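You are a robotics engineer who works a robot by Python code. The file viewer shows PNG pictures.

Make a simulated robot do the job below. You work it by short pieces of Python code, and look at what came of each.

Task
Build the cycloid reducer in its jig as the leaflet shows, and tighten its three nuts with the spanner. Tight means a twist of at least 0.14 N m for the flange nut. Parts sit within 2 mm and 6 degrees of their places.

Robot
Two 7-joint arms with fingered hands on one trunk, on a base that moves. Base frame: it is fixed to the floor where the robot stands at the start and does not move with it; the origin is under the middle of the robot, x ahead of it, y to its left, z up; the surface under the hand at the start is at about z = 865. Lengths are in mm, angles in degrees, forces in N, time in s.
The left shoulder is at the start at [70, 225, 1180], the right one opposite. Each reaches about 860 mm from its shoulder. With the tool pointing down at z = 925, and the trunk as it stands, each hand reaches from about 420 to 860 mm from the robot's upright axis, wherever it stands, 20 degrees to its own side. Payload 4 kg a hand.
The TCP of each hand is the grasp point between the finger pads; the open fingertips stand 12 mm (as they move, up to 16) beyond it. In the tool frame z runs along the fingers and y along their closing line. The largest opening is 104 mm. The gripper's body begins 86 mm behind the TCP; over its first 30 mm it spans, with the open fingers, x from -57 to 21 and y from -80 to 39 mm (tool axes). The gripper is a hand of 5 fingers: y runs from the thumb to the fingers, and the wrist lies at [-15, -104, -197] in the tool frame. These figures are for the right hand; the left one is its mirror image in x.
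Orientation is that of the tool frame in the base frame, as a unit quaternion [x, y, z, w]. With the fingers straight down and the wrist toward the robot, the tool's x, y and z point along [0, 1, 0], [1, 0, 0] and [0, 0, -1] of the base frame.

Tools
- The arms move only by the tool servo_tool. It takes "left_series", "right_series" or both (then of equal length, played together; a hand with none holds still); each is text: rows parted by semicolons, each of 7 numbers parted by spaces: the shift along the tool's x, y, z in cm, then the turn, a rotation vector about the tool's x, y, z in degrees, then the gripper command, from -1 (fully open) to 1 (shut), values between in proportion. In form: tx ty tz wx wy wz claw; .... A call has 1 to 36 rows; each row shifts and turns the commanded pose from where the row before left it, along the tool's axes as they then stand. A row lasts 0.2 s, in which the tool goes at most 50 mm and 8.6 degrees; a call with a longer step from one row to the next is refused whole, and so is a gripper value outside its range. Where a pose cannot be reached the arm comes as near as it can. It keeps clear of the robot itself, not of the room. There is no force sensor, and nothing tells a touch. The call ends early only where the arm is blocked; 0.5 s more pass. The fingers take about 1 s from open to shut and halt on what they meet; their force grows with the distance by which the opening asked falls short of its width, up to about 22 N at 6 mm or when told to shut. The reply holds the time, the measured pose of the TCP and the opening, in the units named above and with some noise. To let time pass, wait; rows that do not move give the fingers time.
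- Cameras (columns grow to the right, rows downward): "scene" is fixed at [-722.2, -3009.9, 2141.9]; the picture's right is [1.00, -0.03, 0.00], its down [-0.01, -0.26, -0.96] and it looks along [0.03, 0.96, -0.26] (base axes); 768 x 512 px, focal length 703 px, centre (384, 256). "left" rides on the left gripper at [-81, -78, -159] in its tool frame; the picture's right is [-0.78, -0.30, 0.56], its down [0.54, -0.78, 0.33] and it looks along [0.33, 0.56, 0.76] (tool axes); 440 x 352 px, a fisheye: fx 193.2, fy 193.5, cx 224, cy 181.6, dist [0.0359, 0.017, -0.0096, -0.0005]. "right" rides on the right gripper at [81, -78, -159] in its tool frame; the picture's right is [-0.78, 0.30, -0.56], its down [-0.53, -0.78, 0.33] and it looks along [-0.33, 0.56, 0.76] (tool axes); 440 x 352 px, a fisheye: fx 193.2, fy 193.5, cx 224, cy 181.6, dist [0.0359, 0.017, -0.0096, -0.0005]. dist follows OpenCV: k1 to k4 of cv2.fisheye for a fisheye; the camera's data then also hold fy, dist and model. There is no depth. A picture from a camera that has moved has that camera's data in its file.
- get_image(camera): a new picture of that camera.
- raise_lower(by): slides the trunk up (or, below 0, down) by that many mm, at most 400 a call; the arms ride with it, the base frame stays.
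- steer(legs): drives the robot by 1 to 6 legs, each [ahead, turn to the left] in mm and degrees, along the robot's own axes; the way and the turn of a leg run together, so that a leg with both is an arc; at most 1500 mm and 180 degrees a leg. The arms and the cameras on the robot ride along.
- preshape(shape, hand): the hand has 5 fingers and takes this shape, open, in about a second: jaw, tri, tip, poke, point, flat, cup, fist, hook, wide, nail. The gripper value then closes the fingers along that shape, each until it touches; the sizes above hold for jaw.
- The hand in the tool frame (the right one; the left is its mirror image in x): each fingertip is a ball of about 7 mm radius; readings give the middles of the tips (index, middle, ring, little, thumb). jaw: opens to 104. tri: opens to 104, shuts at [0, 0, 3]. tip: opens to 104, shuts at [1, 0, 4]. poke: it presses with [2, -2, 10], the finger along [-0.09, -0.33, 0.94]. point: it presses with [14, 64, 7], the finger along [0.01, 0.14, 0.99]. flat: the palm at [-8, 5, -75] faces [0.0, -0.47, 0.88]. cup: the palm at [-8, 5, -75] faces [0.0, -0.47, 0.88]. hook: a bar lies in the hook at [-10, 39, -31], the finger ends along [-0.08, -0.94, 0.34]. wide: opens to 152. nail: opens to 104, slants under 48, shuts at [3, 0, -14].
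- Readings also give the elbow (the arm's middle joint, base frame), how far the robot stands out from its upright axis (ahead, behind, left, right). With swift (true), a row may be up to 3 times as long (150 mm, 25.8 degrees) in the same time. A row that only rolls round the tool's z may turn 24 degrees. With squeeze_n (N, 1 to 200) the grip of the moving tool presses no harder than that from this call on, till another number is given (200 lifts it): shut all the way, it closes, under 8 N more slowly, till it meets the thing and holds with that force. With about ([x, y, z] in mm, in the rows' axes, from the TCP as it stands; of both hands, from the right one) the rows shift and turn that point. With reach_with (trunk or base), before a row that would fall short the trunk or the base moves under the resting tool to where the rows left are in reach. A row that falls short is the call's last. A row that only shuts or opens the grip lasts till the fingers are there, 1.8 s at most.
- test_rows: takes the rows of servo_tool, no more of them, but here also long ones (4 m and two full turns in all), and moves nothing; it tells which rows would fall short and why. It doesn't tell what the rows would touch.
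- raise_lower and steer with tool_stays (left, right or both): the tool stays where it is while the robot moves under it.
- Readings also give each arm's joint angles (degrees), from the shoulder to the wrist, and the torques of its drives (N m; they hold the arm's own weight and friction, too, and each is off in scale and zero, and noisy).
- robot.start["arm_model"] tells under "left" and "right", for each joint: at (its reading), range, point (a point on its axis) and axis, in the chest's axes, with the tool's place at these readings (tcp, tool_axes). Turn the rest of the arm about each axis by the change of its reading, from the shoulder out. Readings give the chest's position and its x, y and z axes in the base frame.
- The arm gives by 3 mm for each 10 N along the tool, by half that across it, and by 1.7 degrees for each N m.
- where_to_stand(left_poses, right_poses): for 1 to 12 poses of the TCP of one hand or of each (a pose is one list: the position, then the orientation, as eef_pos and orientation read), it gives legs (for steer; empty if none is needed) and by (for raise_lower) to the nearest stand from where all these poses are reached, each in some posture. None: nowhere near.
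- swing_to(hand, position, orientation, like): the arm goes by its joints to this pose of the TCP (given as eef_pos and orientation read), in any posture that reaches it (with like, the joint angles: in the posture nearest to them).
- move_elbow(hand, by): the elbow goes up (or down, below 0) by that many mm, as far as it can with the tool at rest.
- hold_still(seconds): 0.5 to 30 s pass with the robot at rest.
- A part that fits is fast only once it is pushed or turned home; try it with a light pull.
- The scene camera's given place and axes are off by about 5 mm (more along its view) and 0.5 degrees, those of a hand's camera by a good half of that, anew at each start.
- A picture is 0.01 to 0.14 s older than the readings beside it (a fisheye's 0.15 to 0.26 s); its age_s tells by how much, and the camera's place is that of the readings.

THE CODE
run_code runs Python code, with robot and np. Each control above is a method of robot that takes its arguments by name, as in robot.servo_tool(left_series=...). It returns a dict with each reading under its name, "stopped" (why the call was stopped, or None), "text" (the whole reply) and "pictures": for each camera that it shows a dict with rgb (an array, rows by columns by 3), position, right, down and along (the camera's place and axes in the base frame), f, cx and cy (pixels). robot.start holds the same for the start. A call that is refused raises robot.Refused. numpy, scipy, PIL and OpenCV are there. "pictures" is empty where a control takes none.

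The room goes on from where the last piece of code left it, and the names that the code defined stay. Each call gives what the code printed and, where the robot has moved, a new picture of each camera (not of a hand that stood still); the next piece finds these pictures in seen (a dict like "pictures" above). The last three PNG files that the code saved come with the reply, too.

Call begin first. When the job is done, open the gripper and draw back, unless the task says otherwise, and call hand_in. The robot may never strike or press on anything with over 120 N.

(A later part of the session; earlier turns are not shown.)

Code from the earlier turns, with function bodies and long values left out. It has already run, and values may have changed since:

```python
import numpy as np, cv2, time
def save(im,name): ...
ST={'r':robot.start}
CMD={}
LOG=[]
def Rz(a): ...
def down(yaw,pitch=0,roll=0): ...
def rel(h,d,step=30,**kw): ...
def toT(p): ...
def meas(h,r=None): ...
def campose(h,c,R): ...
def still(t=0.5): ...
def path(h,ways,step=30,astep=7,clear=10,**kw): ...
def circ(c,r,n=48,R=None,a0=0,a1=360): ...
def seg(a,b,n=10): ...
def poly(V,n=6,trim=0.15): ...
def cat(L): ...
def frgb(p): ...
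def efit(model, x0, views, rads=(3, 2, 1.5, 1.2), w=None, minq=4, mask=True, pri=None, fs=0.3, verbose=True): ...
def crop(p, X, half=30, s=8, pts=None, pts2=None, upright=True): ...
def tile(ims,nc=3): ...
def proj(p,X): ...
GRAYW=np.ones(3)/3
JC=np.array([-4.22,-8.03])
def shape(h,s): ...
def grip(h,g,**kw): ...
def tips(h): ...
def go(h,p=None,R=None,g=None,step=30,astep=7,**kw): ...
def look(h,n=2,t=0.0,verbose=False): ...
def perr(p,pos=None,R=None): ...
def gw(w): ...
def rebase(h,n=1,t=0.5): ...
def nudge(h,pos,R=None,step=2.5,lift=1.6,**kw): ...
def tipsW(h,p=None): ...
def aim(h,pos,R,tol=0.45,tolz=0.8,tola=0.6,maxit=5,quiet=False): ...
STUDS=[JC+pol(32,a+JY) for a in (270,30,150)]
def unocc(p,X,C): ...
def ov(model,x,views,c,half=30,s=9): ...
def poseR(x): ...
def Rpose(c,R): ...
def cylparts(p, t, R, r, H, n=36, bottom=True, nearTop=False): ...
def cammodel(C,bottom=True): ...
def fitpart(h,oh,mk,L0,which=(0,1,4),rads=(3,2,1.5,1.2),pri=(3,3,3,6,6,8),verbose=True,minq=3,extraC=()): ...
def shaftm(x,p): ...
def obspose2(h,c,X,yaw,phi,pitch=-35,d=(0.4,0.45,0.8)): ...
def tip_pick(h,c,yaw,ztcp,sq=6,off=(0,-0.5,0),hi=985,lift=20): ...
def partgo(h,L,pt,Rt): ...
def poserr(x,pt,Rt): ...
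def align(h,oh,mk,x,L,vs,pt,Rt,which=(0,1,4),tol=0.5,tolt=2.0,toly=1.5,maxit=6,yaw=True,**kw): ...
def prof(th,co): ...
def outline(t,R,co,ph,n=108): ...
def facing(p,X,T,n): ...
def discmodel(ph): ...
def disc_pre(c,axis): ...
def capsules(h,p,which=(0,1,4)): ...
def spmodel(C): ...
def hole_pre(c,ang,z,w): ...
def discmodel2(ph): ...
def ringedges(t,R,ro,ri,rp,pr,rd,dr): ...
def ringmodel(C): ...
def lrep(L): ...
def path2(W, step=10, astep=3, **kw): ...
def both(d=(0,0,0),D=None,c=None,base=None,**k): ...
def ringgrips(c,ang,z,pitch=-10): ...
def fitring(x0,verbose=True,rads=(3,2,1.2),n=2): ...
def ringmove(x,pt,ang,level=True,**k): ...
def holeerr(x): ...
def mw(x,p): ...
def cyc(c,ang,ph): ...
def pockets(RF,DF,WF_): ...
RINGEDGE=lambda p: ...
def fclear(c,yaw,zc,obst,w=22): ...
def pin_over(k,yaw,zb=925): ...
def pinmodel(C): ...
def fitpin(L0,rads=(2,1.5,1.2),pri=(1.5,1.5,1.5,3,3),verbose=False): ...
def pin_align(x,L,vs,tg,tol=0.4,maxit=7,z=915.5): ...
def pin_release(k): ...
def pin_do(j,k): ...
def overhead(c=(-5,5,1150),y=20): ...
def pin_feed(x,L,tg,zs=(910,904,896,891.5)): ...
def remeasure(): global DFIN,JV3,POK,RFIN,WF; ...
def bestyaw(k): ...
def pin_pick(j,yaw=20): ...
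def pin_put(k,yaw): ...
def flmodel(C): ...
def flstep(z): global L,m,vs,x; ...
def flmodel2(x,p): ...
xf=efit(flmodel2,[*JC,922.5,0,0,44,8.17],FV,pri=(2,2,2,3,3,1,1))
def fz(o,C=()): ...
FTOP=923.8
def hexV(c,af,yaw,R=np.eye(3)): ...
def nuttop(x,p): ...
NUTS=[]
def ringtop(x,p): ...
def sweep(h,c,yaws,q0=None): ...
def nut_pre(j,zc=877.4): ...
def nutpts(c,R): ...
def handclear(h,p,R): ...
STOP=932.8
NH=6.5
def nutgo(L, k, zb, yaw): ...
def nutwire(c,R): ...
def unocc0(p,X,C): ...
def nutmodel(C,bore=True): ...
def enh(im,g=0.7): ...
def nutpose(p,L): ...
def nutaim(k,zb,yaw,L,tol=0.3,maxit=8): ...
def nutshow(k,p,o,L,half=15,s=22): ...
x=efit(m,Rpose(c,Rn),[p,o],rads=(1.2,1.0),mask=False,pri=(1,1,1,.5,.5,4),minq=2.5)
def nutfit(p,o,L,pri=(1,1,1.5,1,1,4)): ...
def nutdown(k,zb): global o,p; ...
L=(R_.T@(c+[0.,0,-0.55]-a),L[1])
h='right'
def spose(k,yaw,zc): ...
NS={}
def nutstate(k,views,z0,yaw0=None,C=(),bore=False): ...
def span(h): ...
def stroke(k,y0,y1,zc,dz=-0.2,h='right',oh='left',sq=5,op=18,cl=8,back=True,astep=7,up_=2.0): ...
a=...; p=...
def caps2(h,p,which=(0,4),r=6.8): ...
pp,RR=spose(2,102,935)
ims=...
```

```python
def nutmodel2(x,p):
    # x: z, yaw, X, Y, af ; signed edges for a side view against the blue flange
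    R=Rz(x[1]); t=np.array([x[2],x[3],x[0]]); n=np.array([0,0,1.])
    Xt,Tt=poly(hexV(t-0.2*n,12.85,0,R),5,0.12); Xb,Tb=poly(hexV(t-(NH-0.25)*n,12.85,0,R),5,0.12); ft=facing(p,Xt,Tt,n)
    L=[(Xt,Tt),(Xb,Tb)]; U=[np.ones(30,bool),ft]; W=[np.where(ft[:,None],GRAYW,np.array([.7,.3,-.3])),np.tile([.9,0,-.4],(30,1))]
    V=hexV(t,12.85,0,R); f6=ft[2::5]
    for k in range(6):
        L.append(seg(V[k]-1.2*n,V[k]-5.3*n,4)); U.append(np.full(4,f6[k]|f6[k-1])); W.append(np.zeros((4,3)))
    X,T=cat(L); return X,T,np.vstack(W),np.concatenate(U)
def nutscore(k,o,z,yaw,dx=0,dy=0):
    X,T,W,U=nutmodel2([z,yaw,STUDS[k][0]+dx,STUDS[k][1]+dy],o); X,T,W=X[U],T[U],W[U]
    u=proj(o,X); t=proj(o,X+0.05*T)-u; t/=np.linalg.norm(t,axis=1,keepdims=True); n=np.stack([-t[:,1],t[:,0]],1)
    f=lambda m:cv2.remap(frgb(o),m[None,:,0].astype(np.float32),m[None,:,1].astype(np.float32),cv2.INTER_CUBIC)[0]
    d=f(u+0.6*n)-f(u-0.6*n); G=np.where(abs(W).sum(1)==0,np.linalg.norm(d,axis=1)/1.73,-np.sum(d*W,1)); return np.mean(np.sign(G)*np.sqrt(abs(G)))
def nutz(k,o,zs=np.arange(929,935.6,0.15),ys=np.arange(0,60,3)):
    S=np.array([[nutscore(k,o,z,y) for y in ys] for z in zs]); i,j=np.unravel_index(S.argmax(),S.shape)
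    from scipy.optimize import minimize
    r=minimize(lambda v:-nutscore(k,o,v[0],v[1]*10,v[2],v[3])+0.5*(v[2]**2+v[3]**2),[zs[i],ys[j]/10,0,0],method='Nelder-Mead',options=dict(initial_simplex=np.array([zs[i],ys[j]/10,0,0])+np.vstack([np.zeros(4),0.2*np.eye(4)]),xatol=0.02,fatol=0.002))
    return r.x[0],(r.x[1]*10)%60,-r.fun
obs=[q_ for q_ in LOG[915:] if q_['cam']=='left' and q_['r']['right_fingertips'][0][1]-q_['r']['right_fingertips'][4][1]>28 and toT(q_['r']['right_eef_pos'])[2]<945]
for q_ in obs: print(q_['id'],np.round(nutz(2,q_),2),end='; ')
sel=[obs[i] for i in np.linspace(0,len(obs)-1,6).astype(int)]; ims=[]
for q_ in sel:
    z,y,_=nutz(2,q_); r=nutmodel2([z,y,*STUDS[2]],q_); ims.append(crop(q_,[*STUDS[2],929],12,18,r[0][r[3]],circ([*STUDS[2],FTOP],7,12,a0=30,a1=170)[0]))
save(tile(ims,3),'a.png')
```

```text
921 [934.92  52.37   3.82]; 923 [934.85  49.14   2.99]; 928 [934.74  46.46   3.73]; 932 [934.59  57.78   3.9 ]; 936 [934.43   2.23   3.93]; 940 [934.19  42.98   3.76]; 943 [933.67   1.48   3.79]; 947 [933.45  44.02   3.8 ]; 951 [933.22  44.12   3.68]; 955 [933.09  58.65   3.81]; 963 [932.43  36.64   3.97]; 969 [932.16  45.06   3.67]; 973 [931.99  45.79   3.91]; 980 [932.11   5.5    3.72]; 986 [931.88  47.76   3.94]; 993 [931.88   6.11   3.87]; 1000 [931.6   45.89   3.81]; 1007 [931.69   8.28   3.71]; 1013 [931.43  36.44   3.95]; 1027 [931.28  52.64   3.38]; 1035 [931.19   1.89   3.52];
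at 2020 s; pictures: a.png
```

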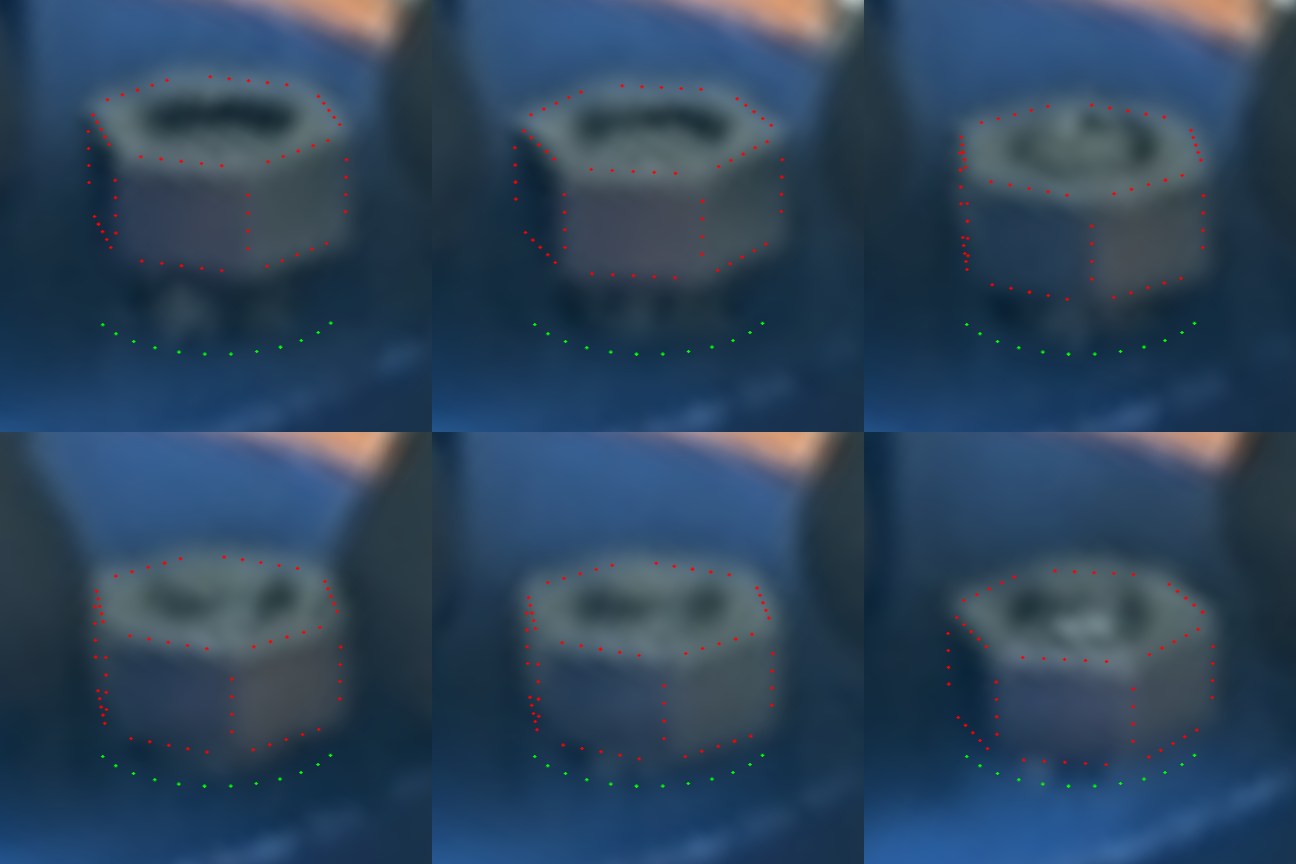

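```python
def stroke(k,y0,y1,zc,dz=-0.3,h='right',oh='left',sq=3,op=19,cl=8,back=True,astep=7,up_=2.0):
    pp,RR=spose(k,y0,zc)
    for i in range(4):
        p=rebase(h); e,a=perr(p,pp,RR)
        if (np.hypot(e[0],e[1])<0.9 and -0.7<e[2]<0.4 and np.linalg.norm(a)<1.0) or i==3: break
        nudge(h,pp,RR if np.linalg.norm(a)>0.7 else None)
    grip(h,gw(cl),squeeze_n=sq); s0=span(h)
    pp,RR=spose(k,y1,zc+dz); go(h,pp,RR,astep=astep); s1=span(h); e1=meas(h)[0]-pp
    grip(h,gw(op)); rel(h,[0,0,up_]); p=look(h,n=1,t=0.5); o=look(oh,n=3); s3=span(h)
    z,yw,q=nutz(k,o,zs=NS.get(k,934.8)+np.arange(-1,0.6,0.15)); NS[k]=z
    print('stroke e0',np.round(e,1),'e1',np.round(e1,1),'span %.1f %.1f %.1f'%(s0,s1,s3),'| nut top %.2f yaw %.0f q %.2f'%(z,yw,q))
    ims=[enh(crop(o,[*STUDS[k],929],15,11))]
    if s3<30.5: grip(h,gw(op+5)); still(); grip(h,gw(op)); print('  reopened',span(h))
    if back: CMD[h]=p['tool']; pp,RR=spose(k,y0,zc+up_); go(h,pp,RR,astep=8.4)
    return ims
NS[2]=931.2; ims=[]
for i in range(6): ims+=stroke(2,88,20,931.3)
save(tile(ims,3),'a.png')
```

```text
stroke e0 [ 0.6 -0.3 -0. ] e1 [-0.1  0.8  0. ] span 25.7 24.3 33.6 | nut top 930.88 yaw 59 q 3.12
stroke e0 [ 0.1 -0.4  0.2] e1 [0.  0.5 1. ] span 25.1 24.7 33.8 | nut top 930.83 yaw 1 q 2.96
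stroke e0 [ 0.4  0.3 -0.4] e1 [-0.4 -0.4  1.5] span 24.9 23.2 34.8 | nut top 930.77 yaw 2 q 3.00
stroke e0 [-0.4  0.6 -0.5] e1 [0.3 0.2 1.1] span 24.8 24.1 34.8 | nut top 931.11 yaw 3 q 2.91
stroke e0 [ 0.6  0.6 -0.6] e1 [ 0.4 -0.2  1.4] span 25.3 23.2 35.1 | nut top 931.18 yaw 3 q 2.70
stroke e0 [ 0.4 -0.8  0.1] e1 [-0.2  1.6  2.4] span 24.1 24.1 34.2 | nut top 931.18 yaw 4 q 2.74
at 2107 s; pictures: scene, right, a.png
```

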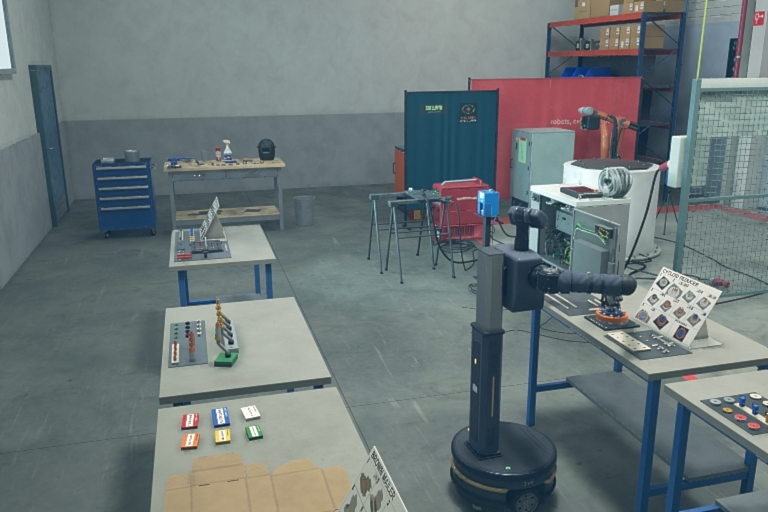

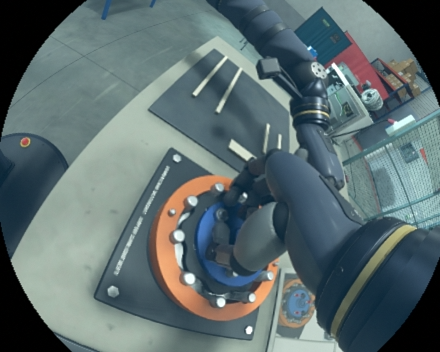

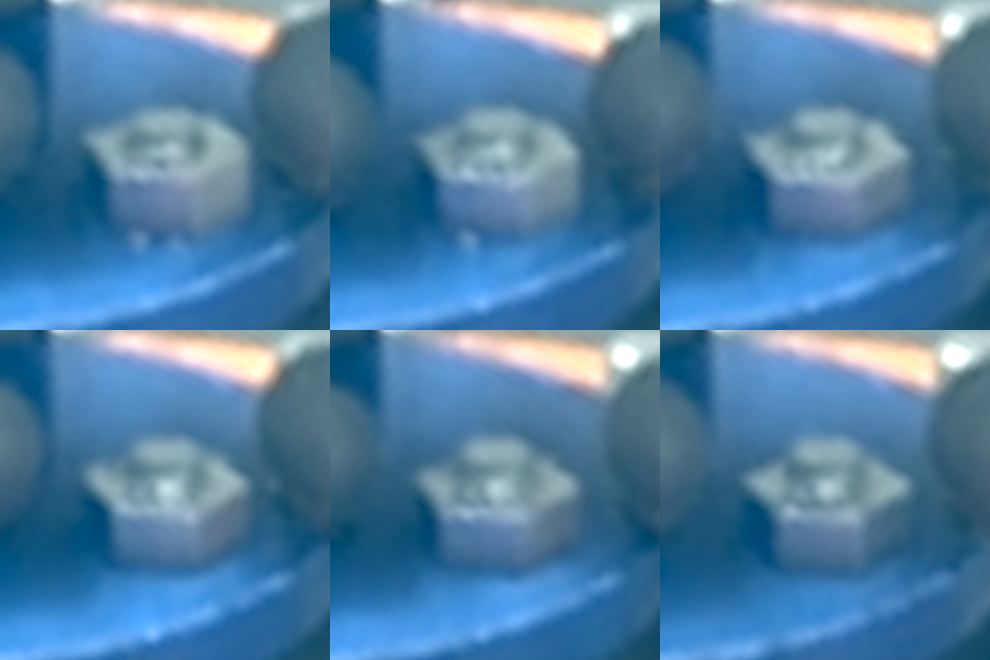

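```python
def nutmodel2(x,p):
    R=Rz(x[1]); t=np.array([x[2],x[3],x[0]]); n=np.array([0,0,1.])
    Xt,Tt=poly(hexV(t-0.2*n,12.85,0,R),5,0.12); Xb,Tb=poly(hexV(t-(NH-0.25)*n,12.85,0,R),5,0.12); ft=facing(p,Xt,Tt,n)
    v=p['position']-t; v[2]=0; v/=np.linalg.norm(v); lat=abs(np.cross(v,Xt-t)[:,2])
    L=[(Xt,Tt),(Xb,Tb)]; U=[ft|(lat>4.6),ft]; W=[np.where(ft[:,None],GRAYW,np.array([.7,.3,-.3])),np.tile([.9,0,-.4],(30,1))]
    V=hexV(t,12.85,0,R); f6=ft[2::5]
    for k in range(6):
        L.append(seg(V[k]-1.2*n,V[k]-5.3*n,4)); U.append(np.full(4,f6[k]|f6[k-1])); W.append(np.zeros((4,3)))
    X,T=cat(L); return X,T,np.vstack(W),np.concatenate(U)
obs=[q_ for q_ in LOG[1000:] if q_['cam']=='left' and q_['r']['right_fingertips'][0][1]-q_['r']['right_fingertips'][4][1]>30 and toT(q_['r']['right_eef_pos'])[2]<945]
ims=[]
for q_ in obs:
    z,y,s_=nutz(2,q_,zs=np.arange(929.4,932.5,0.15)); print(q_['id'],np.round([z,y,s_],2),end='; ')
    r=nutmodel2([z,y,*STUDS[2]],q_); ims.append(crop(q_,[*STUDS[2],928],11,15,r[0][r[3]],circ([*STUDS[2],FTOP],7,12,a0=30,a1=170)[0]))
save(tile(ims[-8:],4),'a.png')
prof=np.array([cv2.GaussianBlur(crop(q_,[*STUDS[2],928],11,10).astype(np.float32),(0,0),1)[:,80:120,0].mean(1) for q_ in obs[-8:]])
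for pr in prof:
    d=np.gradient(pr); print('top edge %.2f'%((100+np.argmin(d[100:150]))/10),'bottom edge %.2f'%((150+np.argmin(d[150:195]))/10))
```

```text
1000 [931.4   46.19   3.86]; 1007 [931.57   9.05   3.61]; 1013 [931.25  35.87   4.06]; 1027 [930.9   48.36   3.5 ]; 1035 [931.13   1.69   3.59]; 1039 [930.71  56.21   3.29]; 1044 [930.53  53.26   3.33]; 1048 [930.45   0.35   3.36]; 1053 [930.35   1.63   3.25]; 1058 [929.96   2.18   2.99]; 1064 [929.82   5.64   2.88]; top edge 10.90 bottom edge 15.00
top edge 11.20 bottom edge 15.40
top edge 11.40 bottom edge 15.20
top edge 11.60 bottom edge 15.30
top edge 11.70 bottom edge 15.60
top edge 12.00 bottom edge 15.70
top edge 12.20 bottom edge 16.20
top edge 10.40 bottom edge 16.20
at 2107 s; pictures: a.png
```

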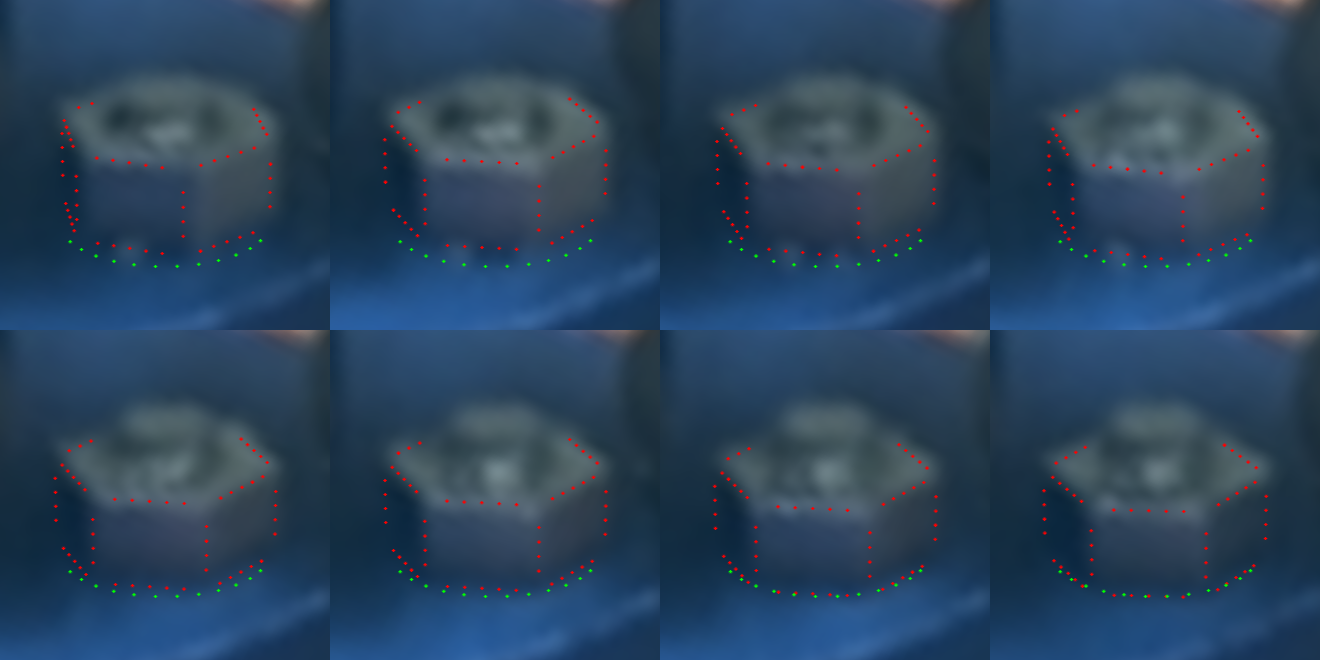

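```python
NS[2]=929.8; ims=[]
ims+=stroke(2,88,42,931.1,dz=-0.3)
ims+=stroke(2,100,20,931.1,dz=-0.3)
ims+=stroke(2,88,42,931.1,dz=-0.3)
save(tile(ims,3),'a.png')
```

```text
stroke e0 [ 0.1 -0.3 -0.1] e1 [ 1.7 -1.1  2.6] span 24.1 23.3 34.0 | nut top 929.60 yaw 55 q 3.00
stroke e0 [-0.5  0.7 -0.1] e1 [ 0.3 -0.4  1.7] span 25.3 24.2 35.4 | nut top 929.75 yaw 58 q 3.06
stroke e0 [-0.6 -0.3  0.1] e1 [ 1.9 -2.2  1.7] span 23.1 23.9 35.5 | nut top 929.42 yaw 49 q 3.26
at 2148 s; pictures: scene, a.png
```

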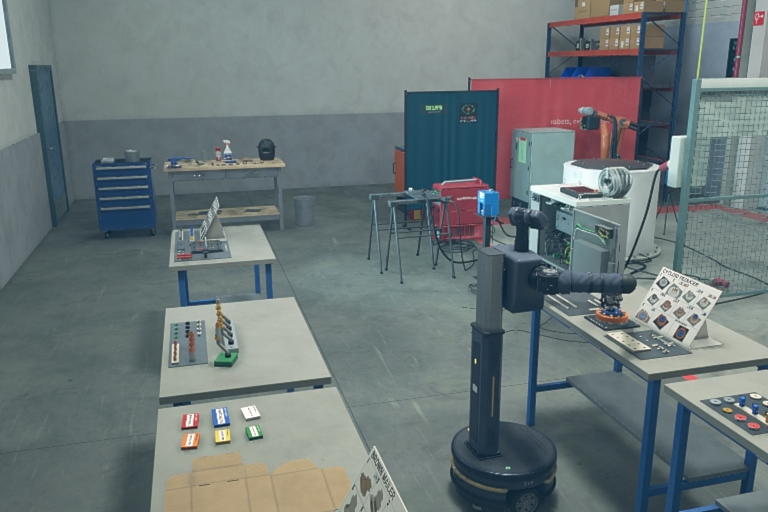

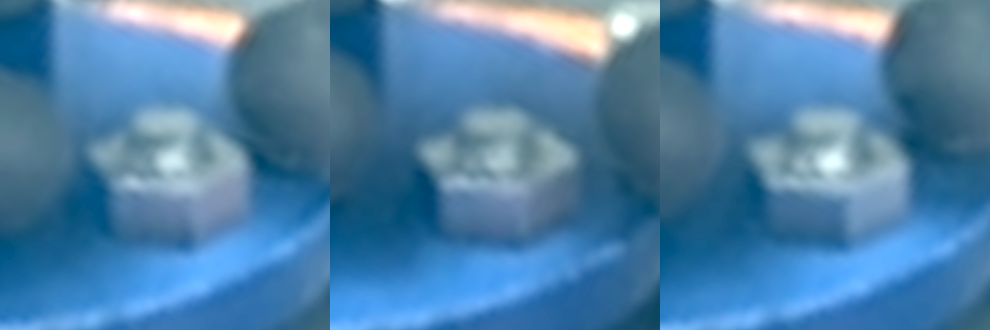

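```python
path(h,[(CMD[h][0]+[0,0,12],None,None,4),(CMD[h][0]+[0,0,65],None)])
grip(h,1); pp,RR=campose('right',[-25,-5,1150],down(30)); go(h,pp,RR)
p=look(h,t=0.5,n=4); o=look('left',n=6)
xf2=efit(flmodel2,xf,[p,o],pri=(2,2,2,3,3,.05,.05)); print(nutz(2,o,zs=np.arange(928.8,931,0.15)))
save(tile([crop(p,[*JC,924],55,6),crop(o,[*JC,924],55,6),crop(p,[*STUDS[2],929],15,22),crop(o,[*STUDS[2],927],15,22)],2),'a.png')
```

```text
fit [ -4.12  -7.57 923.69   0.57  -0.03  44.02   8.22] sd [0.05 0.06 0.06 0.12 0.13 0.03 0.04] n 167 med 0.12 in 0.97
(np.float64(929.1724913460012), np.float64(41.27207842167989), np.float64(3.994118667972309))
at 2159 s; pictures: scene, right, a.png
```

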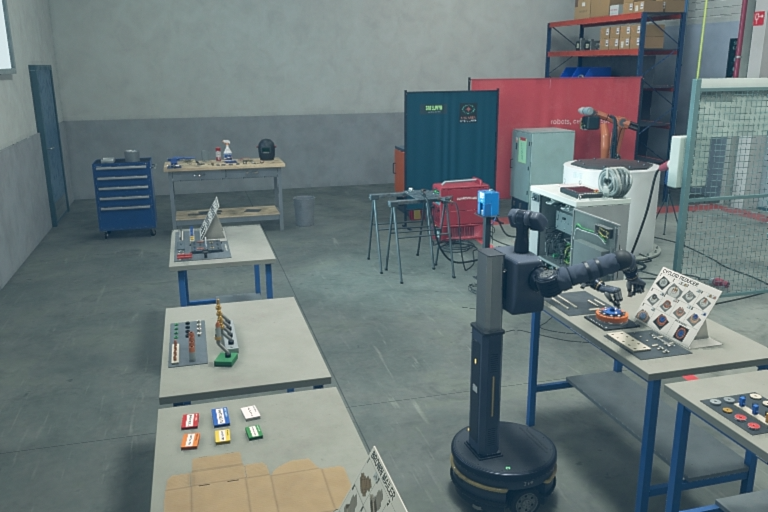

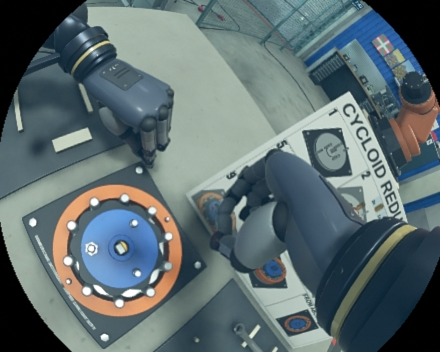

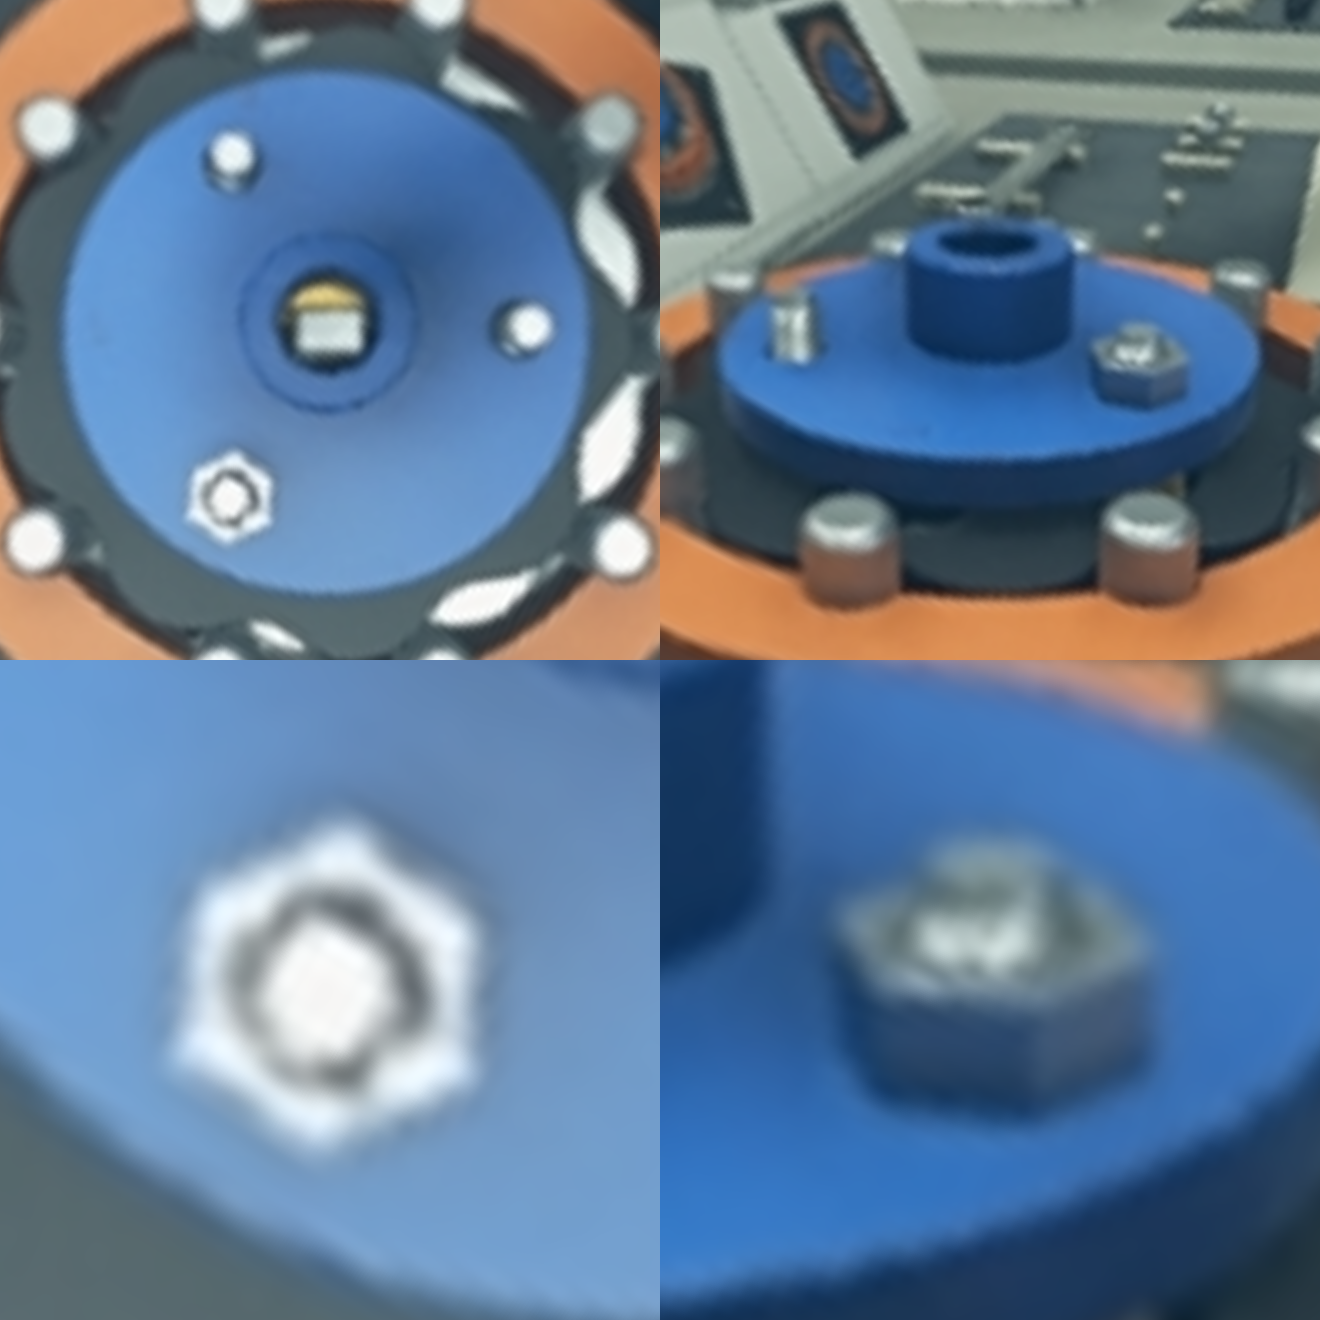

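```python
h='right'; o0=look('left',n=8)
shape(h,'tip'); grip(h,gw(38)); R=down(60,-2); t=np.array([-4.1,-7.6,933.8])-R@[0.3,-0.4,3.5]
path(h,[(t+[0,0,50],R),(t+[0,0,22],R)]); aim(h,t+[0,0,22],R,tol=0.8,tolz=1.2,maxit=3)
go(h,t+[0,0,3],step=3); aim(h,t+[0,0,3],R,tol=0.5,tolz=1.0,maxit=3); go(h,t+[0,0,0.8],step=1.5)
p=look(h,t=0.5); print(*perr(p)); grip(h,1,squeeze_n=5); still(); print(tips(h)[[0,4]].tolist())
def flnow(tag):
    o=look('left',n=4,t=0.5); p=look(h,n=2); C=capsules(h,p,(0,4))
    mm=lambda x,q:(lambda r:(r[0],r[1],r[2],r[3]&unocc(q,r[0],C)))(flmodel2(np.r_[x,44,8.2],q))
    x=efit(mm,xf2[:5],[p,o],pri=(2,2,2,3,3),mask=False,verbose=False); print(tag,np.round(x-[*JC,0,0,0],2),np.round(perr(p)[0],1),tips(h)[[0,4]].tolist()); return o
flnow('grip')
t0=t+[0,0,-0.6]
for d in ((-1.5,-1.2),(1.2,-1.5),(-1.5,1.0),(-0.4,-0.6)):
    go(h,t0+[*d,0],step=1.0); o=flnow(str(d))
grip(h,gw(36)); rel(h,[0,0,14],step=3); rel(h,[0,0,40]); o=flnow('free')
ims=[crop(v,[*JC,922],55,6) for v in (o0,o)]; ims.append(np.clip(128+3*(ims[1].astype(int)-ims[0]),0,255).astype(np.uint8)); save(tile(ims,2),'a.png')
```

```text
aim right 2 [-0.61  0.16 -0.29] [-0.25  0.07 -0.1 ]
aim right 1 [-0.19  0.12  0.65] [-0.26  0.05 -0.1 ]
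[-0.004 -0.849 -0.645] [ 0.025 -0.016 -0.01 ]
[[-0.3, 17.7, 3.9], [-0.1, -19.1, 3.3]]
grip [  0.21   0.29 923.53   0.37   0.01] [-0.  -0.9 -0.8] [[-0.3, 17.7, 3.9], [-0.1, -19.1, 3.3]]
(-1.5, -1.2) [  0.17   0.39 923.57   0.59   0.12] [ 0.7 -0.1  0.4] [[0.4, 18.3, 4.3], [0.5, -17.8, 3.1]]
(1.2, -1.5) [  0.22   0.39 923.69   0.33  -0.08] [-0.4  0.8  0.4] [[-0.4, 18.0, 3.8], [1.3, -19.1, 3.4]]
(-1.5, 1.0) [  0.16   0.62 923.6    0.35   0.19] [ 1.3 -0.8  0.5] [[-0.4, 18.0, 3.8], [0.2, -18.5, 2.6]]
(-0.4, -0.6) [  0.12   0.4  923.61   0.57   0.01] [0.6 0.3 0.3] [[-0.4, 18.0, 3.8], [0.2, -18.5, 2.6]]
free [  0.14   0.61 923.58   0.67   0.28] [ 1.  -2.  -0.8] [[-0.8, 25.2, 3.2], [0.1, -25.1, 3.8]]
at 2202 s; pictures: scene, right, a.png
```

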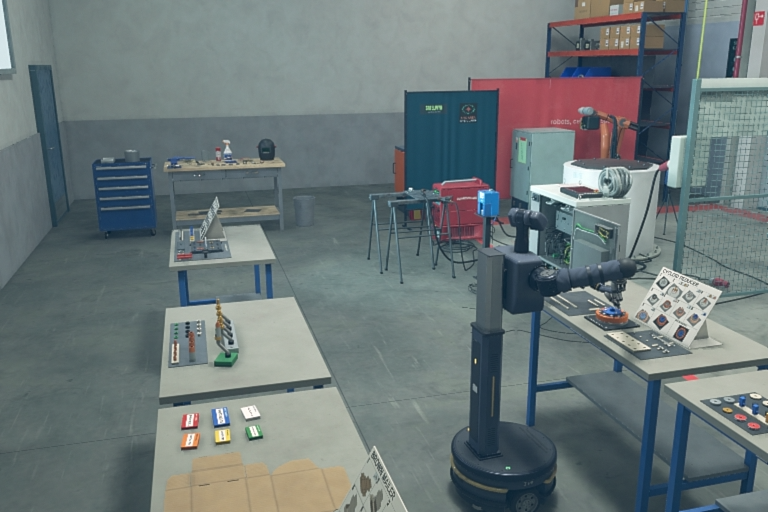

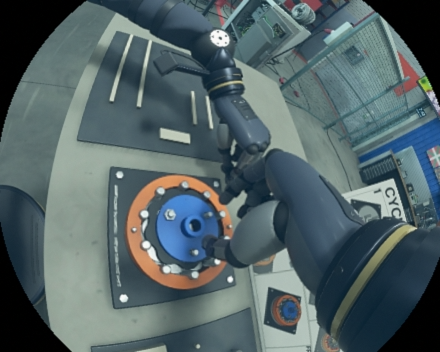

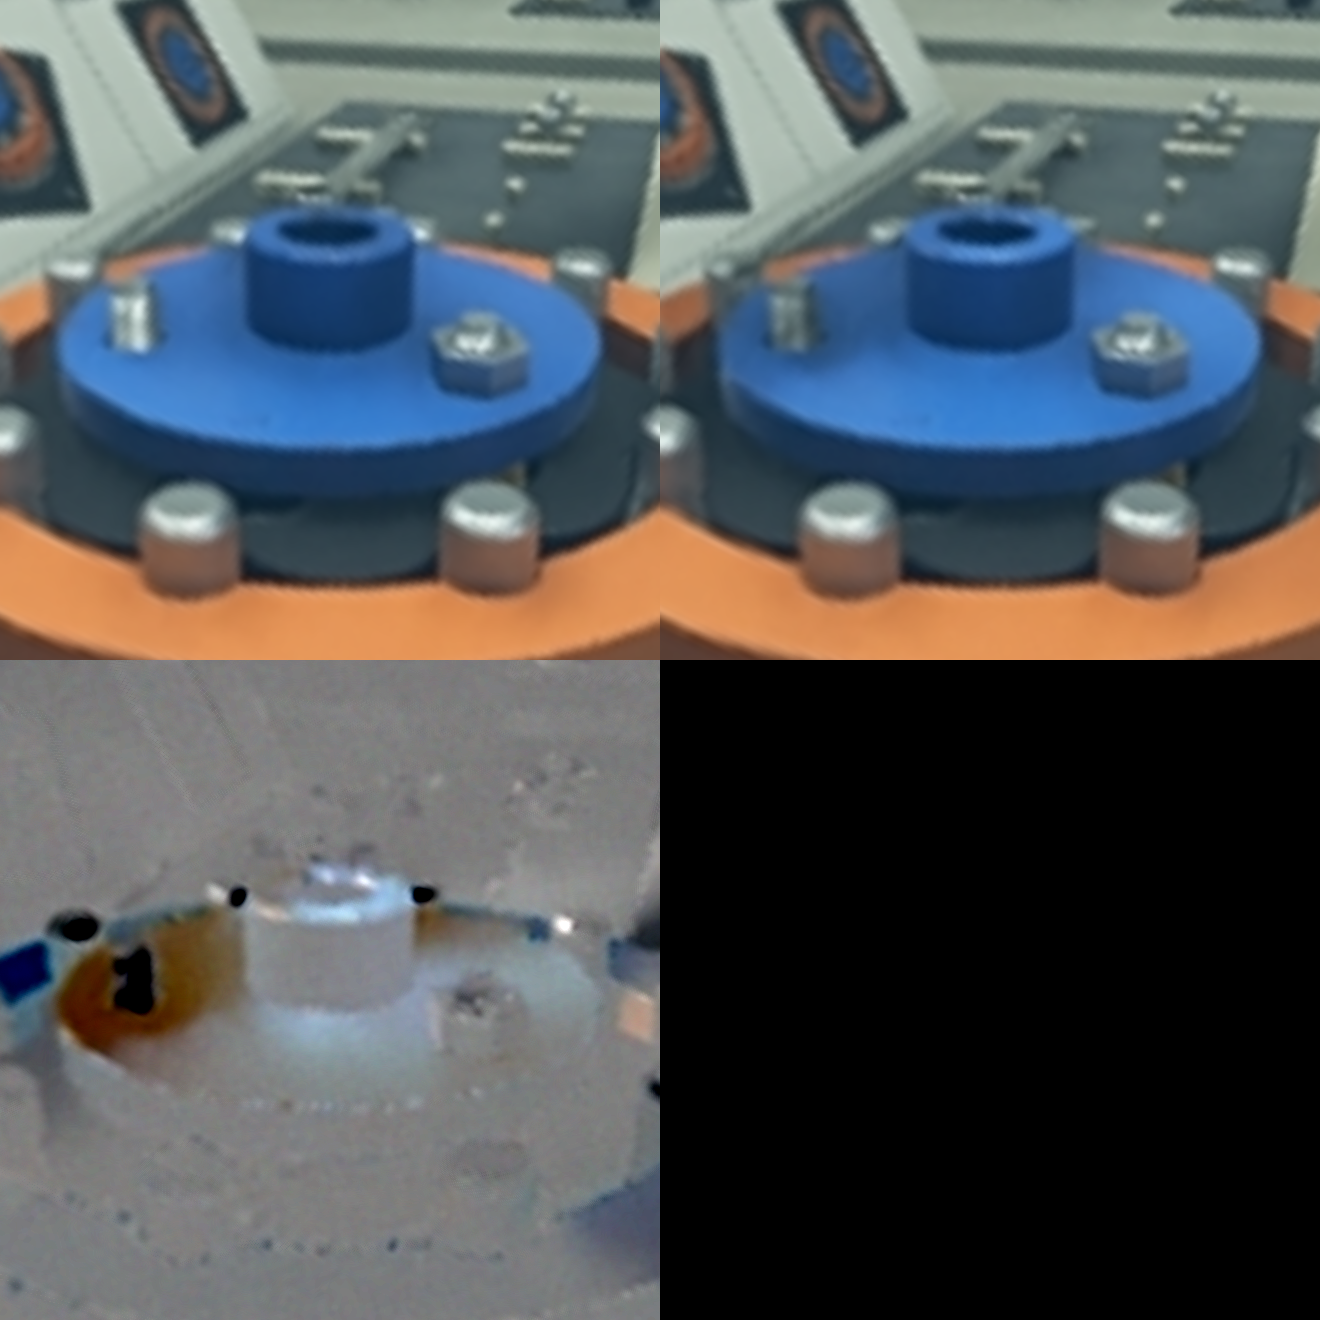

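```python
h='right'
def nut_fetch(j):
    global L,p,o,x
    p0,t,R=nut_pre(j)
    grip(h,1,squeeze_n=5); still(); p1=look(h,n=2); rel(h,[0,0,20],step=4); still(); print(ST['r'][h+'_opening'],tips(h)[[0,4]].tolist())
    assert span(h)>20
    a,R_=p1['tool']; L=(np.array([0.1,-0.3,2.7]),R_.T@Rz(0)); print('L from pick',np.round(R_.T@(NUTS[j][:3]-a),2))
    pp,RR=nutgo(L,2,STOP+8,18)
    path('right',[([*CMD['right'][0][:2],985],None),([pp[0],pp[1]-60,985],RR),([pp[0],pp[1],985],RR),(pp,RR,None,8)],step=20,astep=5)
    aim('right',pp,RR,tol=1.5,tolz=1.5,maxit=2)
    res=[]
    for dz in (0,-3):
        if dz: rel(h,[0,0,dz],step=2)
        p=look('right',n=6,t=0.5); o=look('left',n=6); x,d=nutfit(p,o,L,pri=(1.5,1.5,1.5,1.5,1.5,4)); a,R_=p['tool']; res.append(R_.T@(x[:3]-a)); print(np.round(res[-1],2),np.round(x[3:],1),'in %.2f'%np.mean(abs(efit.r)<0.5))
    L=(np.mean(res,0),R_.T@poseR(np.r_[x[:3],x[3:5]*0.5,x[5]]))
    c,Rn=nutpose(p,L); m=nutmodel(caps2('right',p))
    save(tile([enh(crop(v,c-[0,0,3],15,22)) for v in (p,o)]+ov(m,Rpose(c,Rn),[p,o],c-[0,0,3],15,22),2),'a.png')
nut_fetch(1)
```

```text
aim right 2 [-0.04  0.51 -0.03] [ 0.11 -0.04  0.03]
aim right 1 [ 0.06 -0.26 -0.19] [ 0.07 -0.02  0.01]
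at [0.607 1.013 0.714] [ 0.121 -0.054  0.011]
[[ -0.4  19.2 878.1]
 [  1.5 -17.6 877.5]]
5.8 [[1.3, 11.0, 5.4], [1.1, -12.1, 2.7]]
L from pick [ 0.87 -1.4   2.09]
aim right 1 [-0.13  0.4  -0.54] [ 0.27  0.05 -0.17]
[0.78 0.22 2.43] [  2.6  -0.4 -68.7] in 0.84
[ 1.99 -0.44  2.16] [  2.2  -1.2 -75.1] in 0.76
at 2240 s; pictures: scene, right, a.png
```

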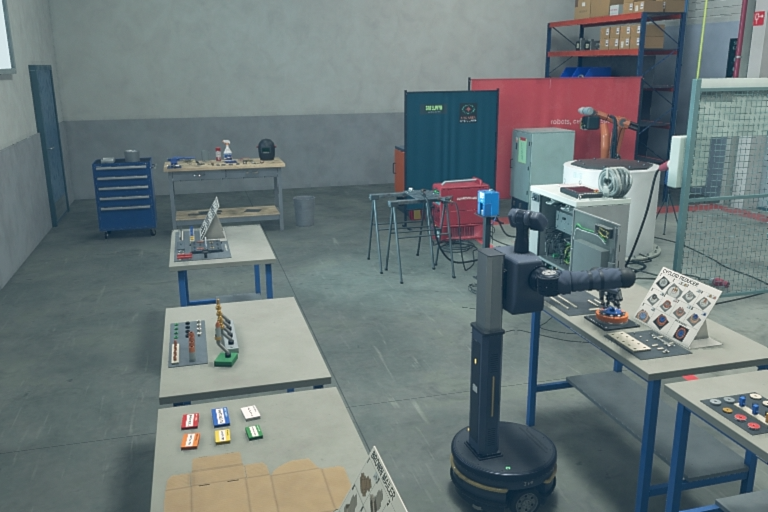

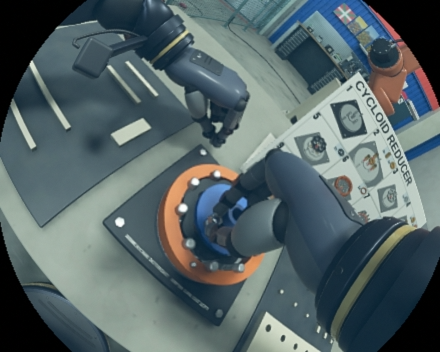

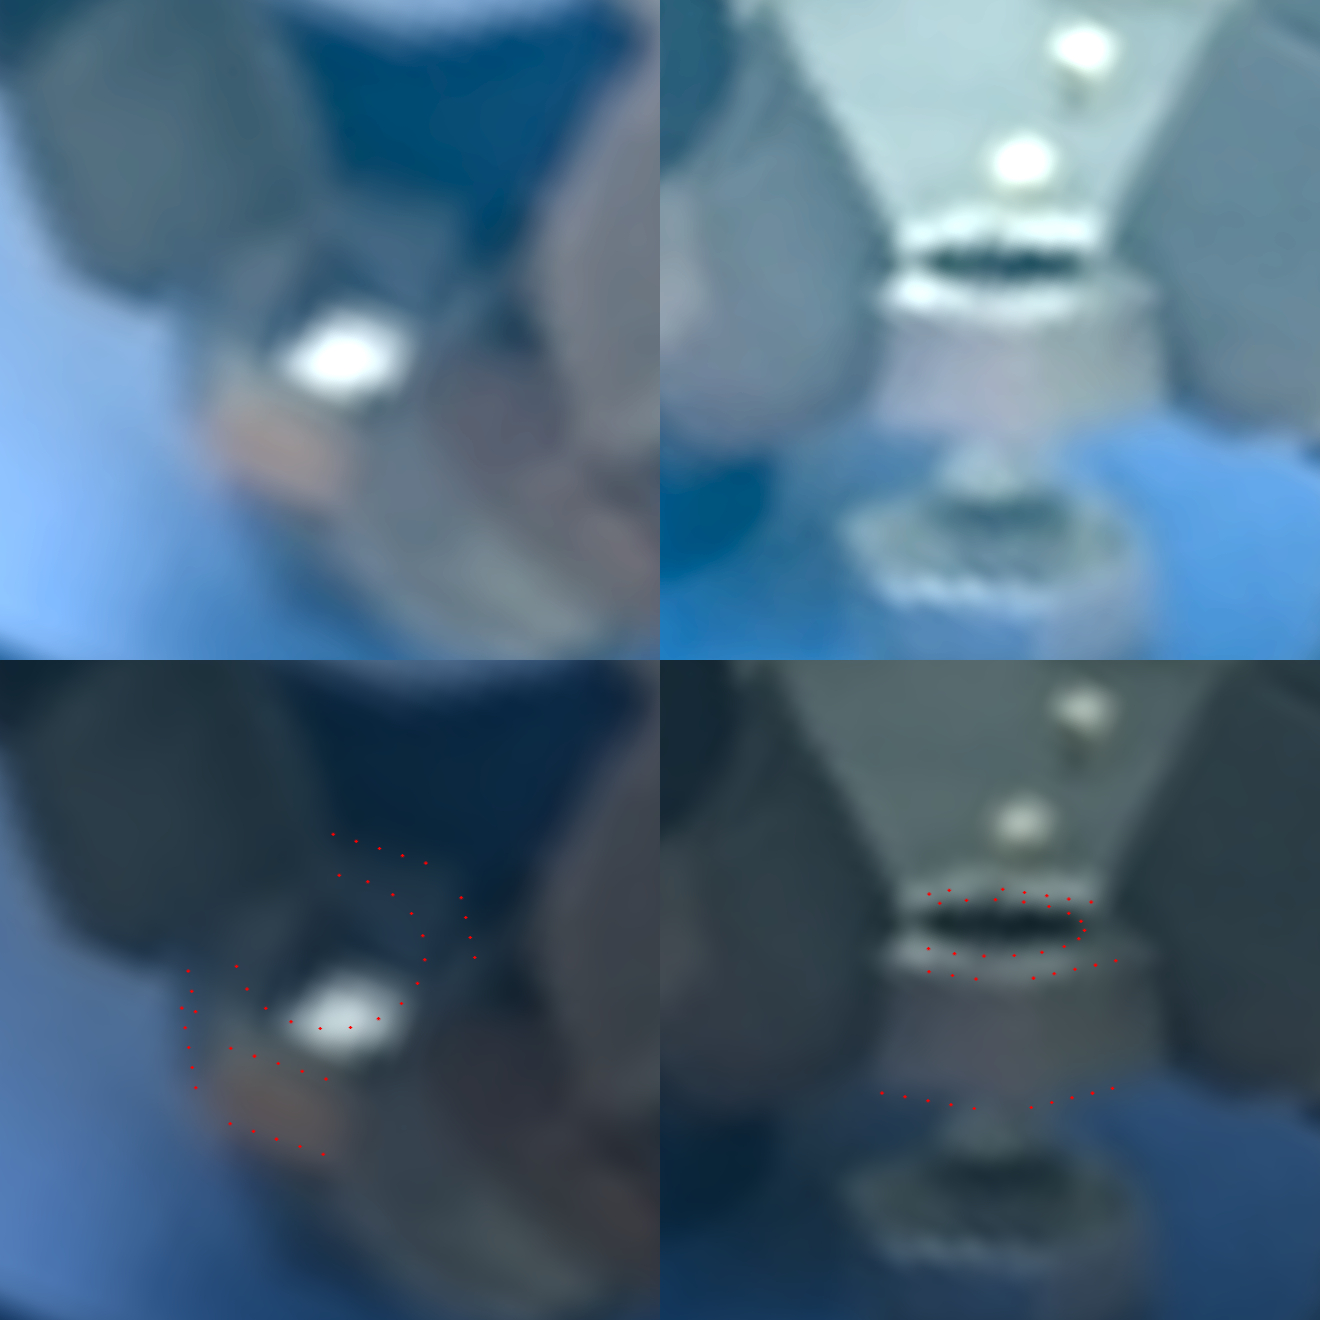

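```python
L=(np.array([1.4,-0.45,2.3]),L[1])
pp,RR=nutgo(L,0,STOP+14,15); path(h,[(CMD[h][0]+[0,0,14],None,None,5),(pp,RR,None,10)])
p=nutaim(0,STOP+2.5,15,L,tol=0.4); p=look('right',n=6); o=look('left',n=6); x,d=nutfit(p,o,L); print(np.round(d,2),tips(h)[[0,4]].tolist())
save(tile(nutshow(0,p,o,L),2),'a.png')
```

```text
nutaim 7 [ 0.26 -0.16  0.68] ang 0.4
[ 0.67 -0.07  0.23] [[1.0, 11.4, 4.4], [-0.3, -12.3, 3.1]]
at 2263 s; pictures: scene, right, a.png
```

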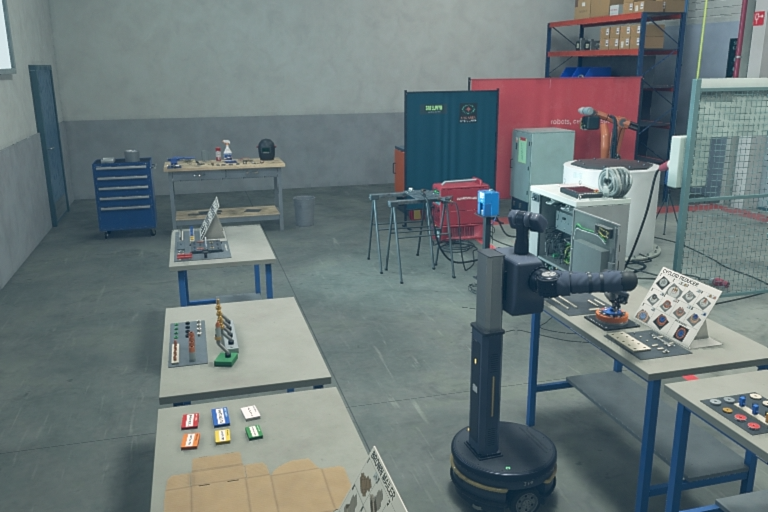

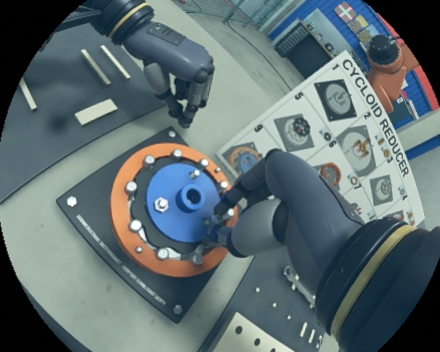

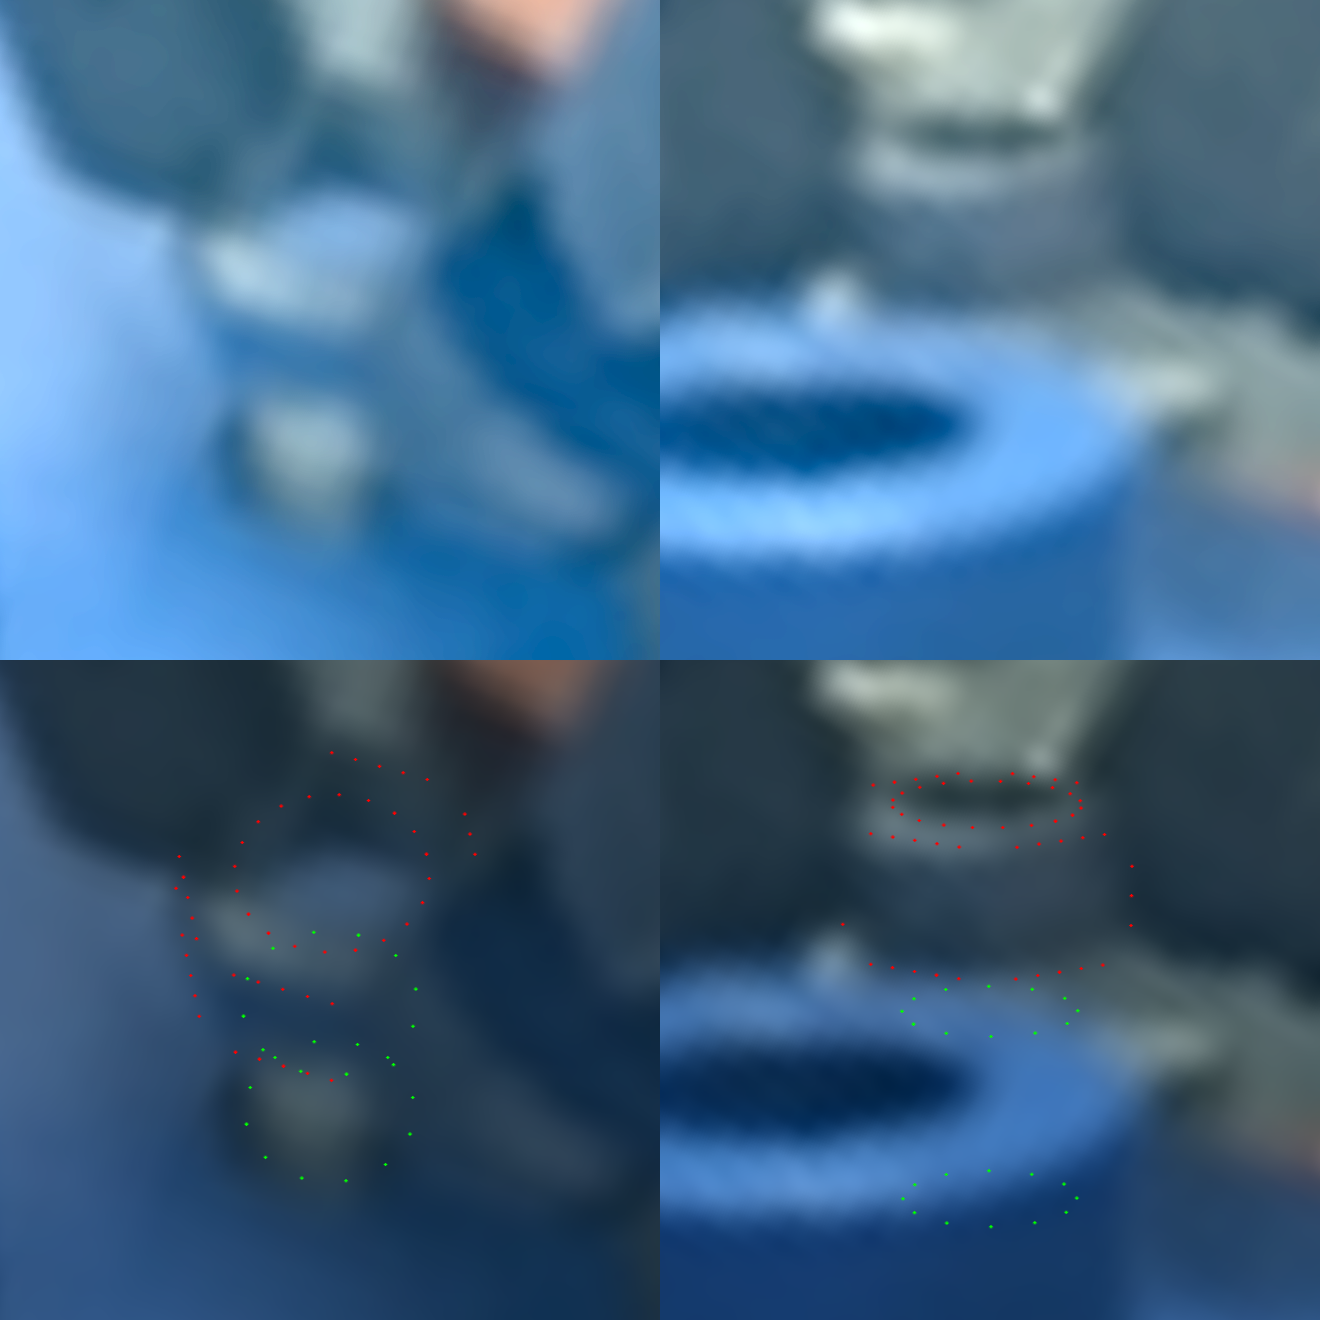

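```python
a,R_=p['tool']; c,Rn=nutpose(p,L); L=(R_.T@(c+[0.35,-0.05,0]-a),L[1])
ims=[]
for zb in (0.2,-2.2,-4.6):
    nutdown(0,STOP+zb); ims.append(enh(crop(p,[*STUDS[0],934],15,20)))
ims+=nutshow(0,p,o,L,s=20)[1:]
print(np.round(tipsW(h,p)[[0,4]],1))
save(tile(ims,3),'a.png')
```

```text
model bottom [ 0.93 -0.2  -0.25] fit-model [ 0.76  0.15 -0.01] tilt [-0.9 -0.7] [[1.0, 11.4, 4.4], [-0.3, -12.3, 3.1]] [20.81, -1.56, 11.01, -0.34, -0.72, -0.05, 0.33]
model bottom [ 0.36  0.13 -2.69] fit-model [ 0.57 -0.05  0.04] tilt [ 0.5 -0.6] [[1.0, 11.4, 4.4], [-0.3, -12.3, 3.1]] [20.91, -1.79, 10.88, 0.08, -0.69, -0.01, 0.34]
model bottom [ 0.43  0.15 -3.89] fit-model [ 0.   -0.4   0.27] tilt [ 0.9 -0.6] [[1.0, 11.4, 4.4], [-0.3, -12.3, 3.1]] [20.87, -2.13, 11.07, -0.53, -0.75, 0.03, 0.3]
[[  7.2 -36.6 933.9]
 [-15.  -45.1 934.1]]
at 2275 s; pictures: scene, right, a.png
```

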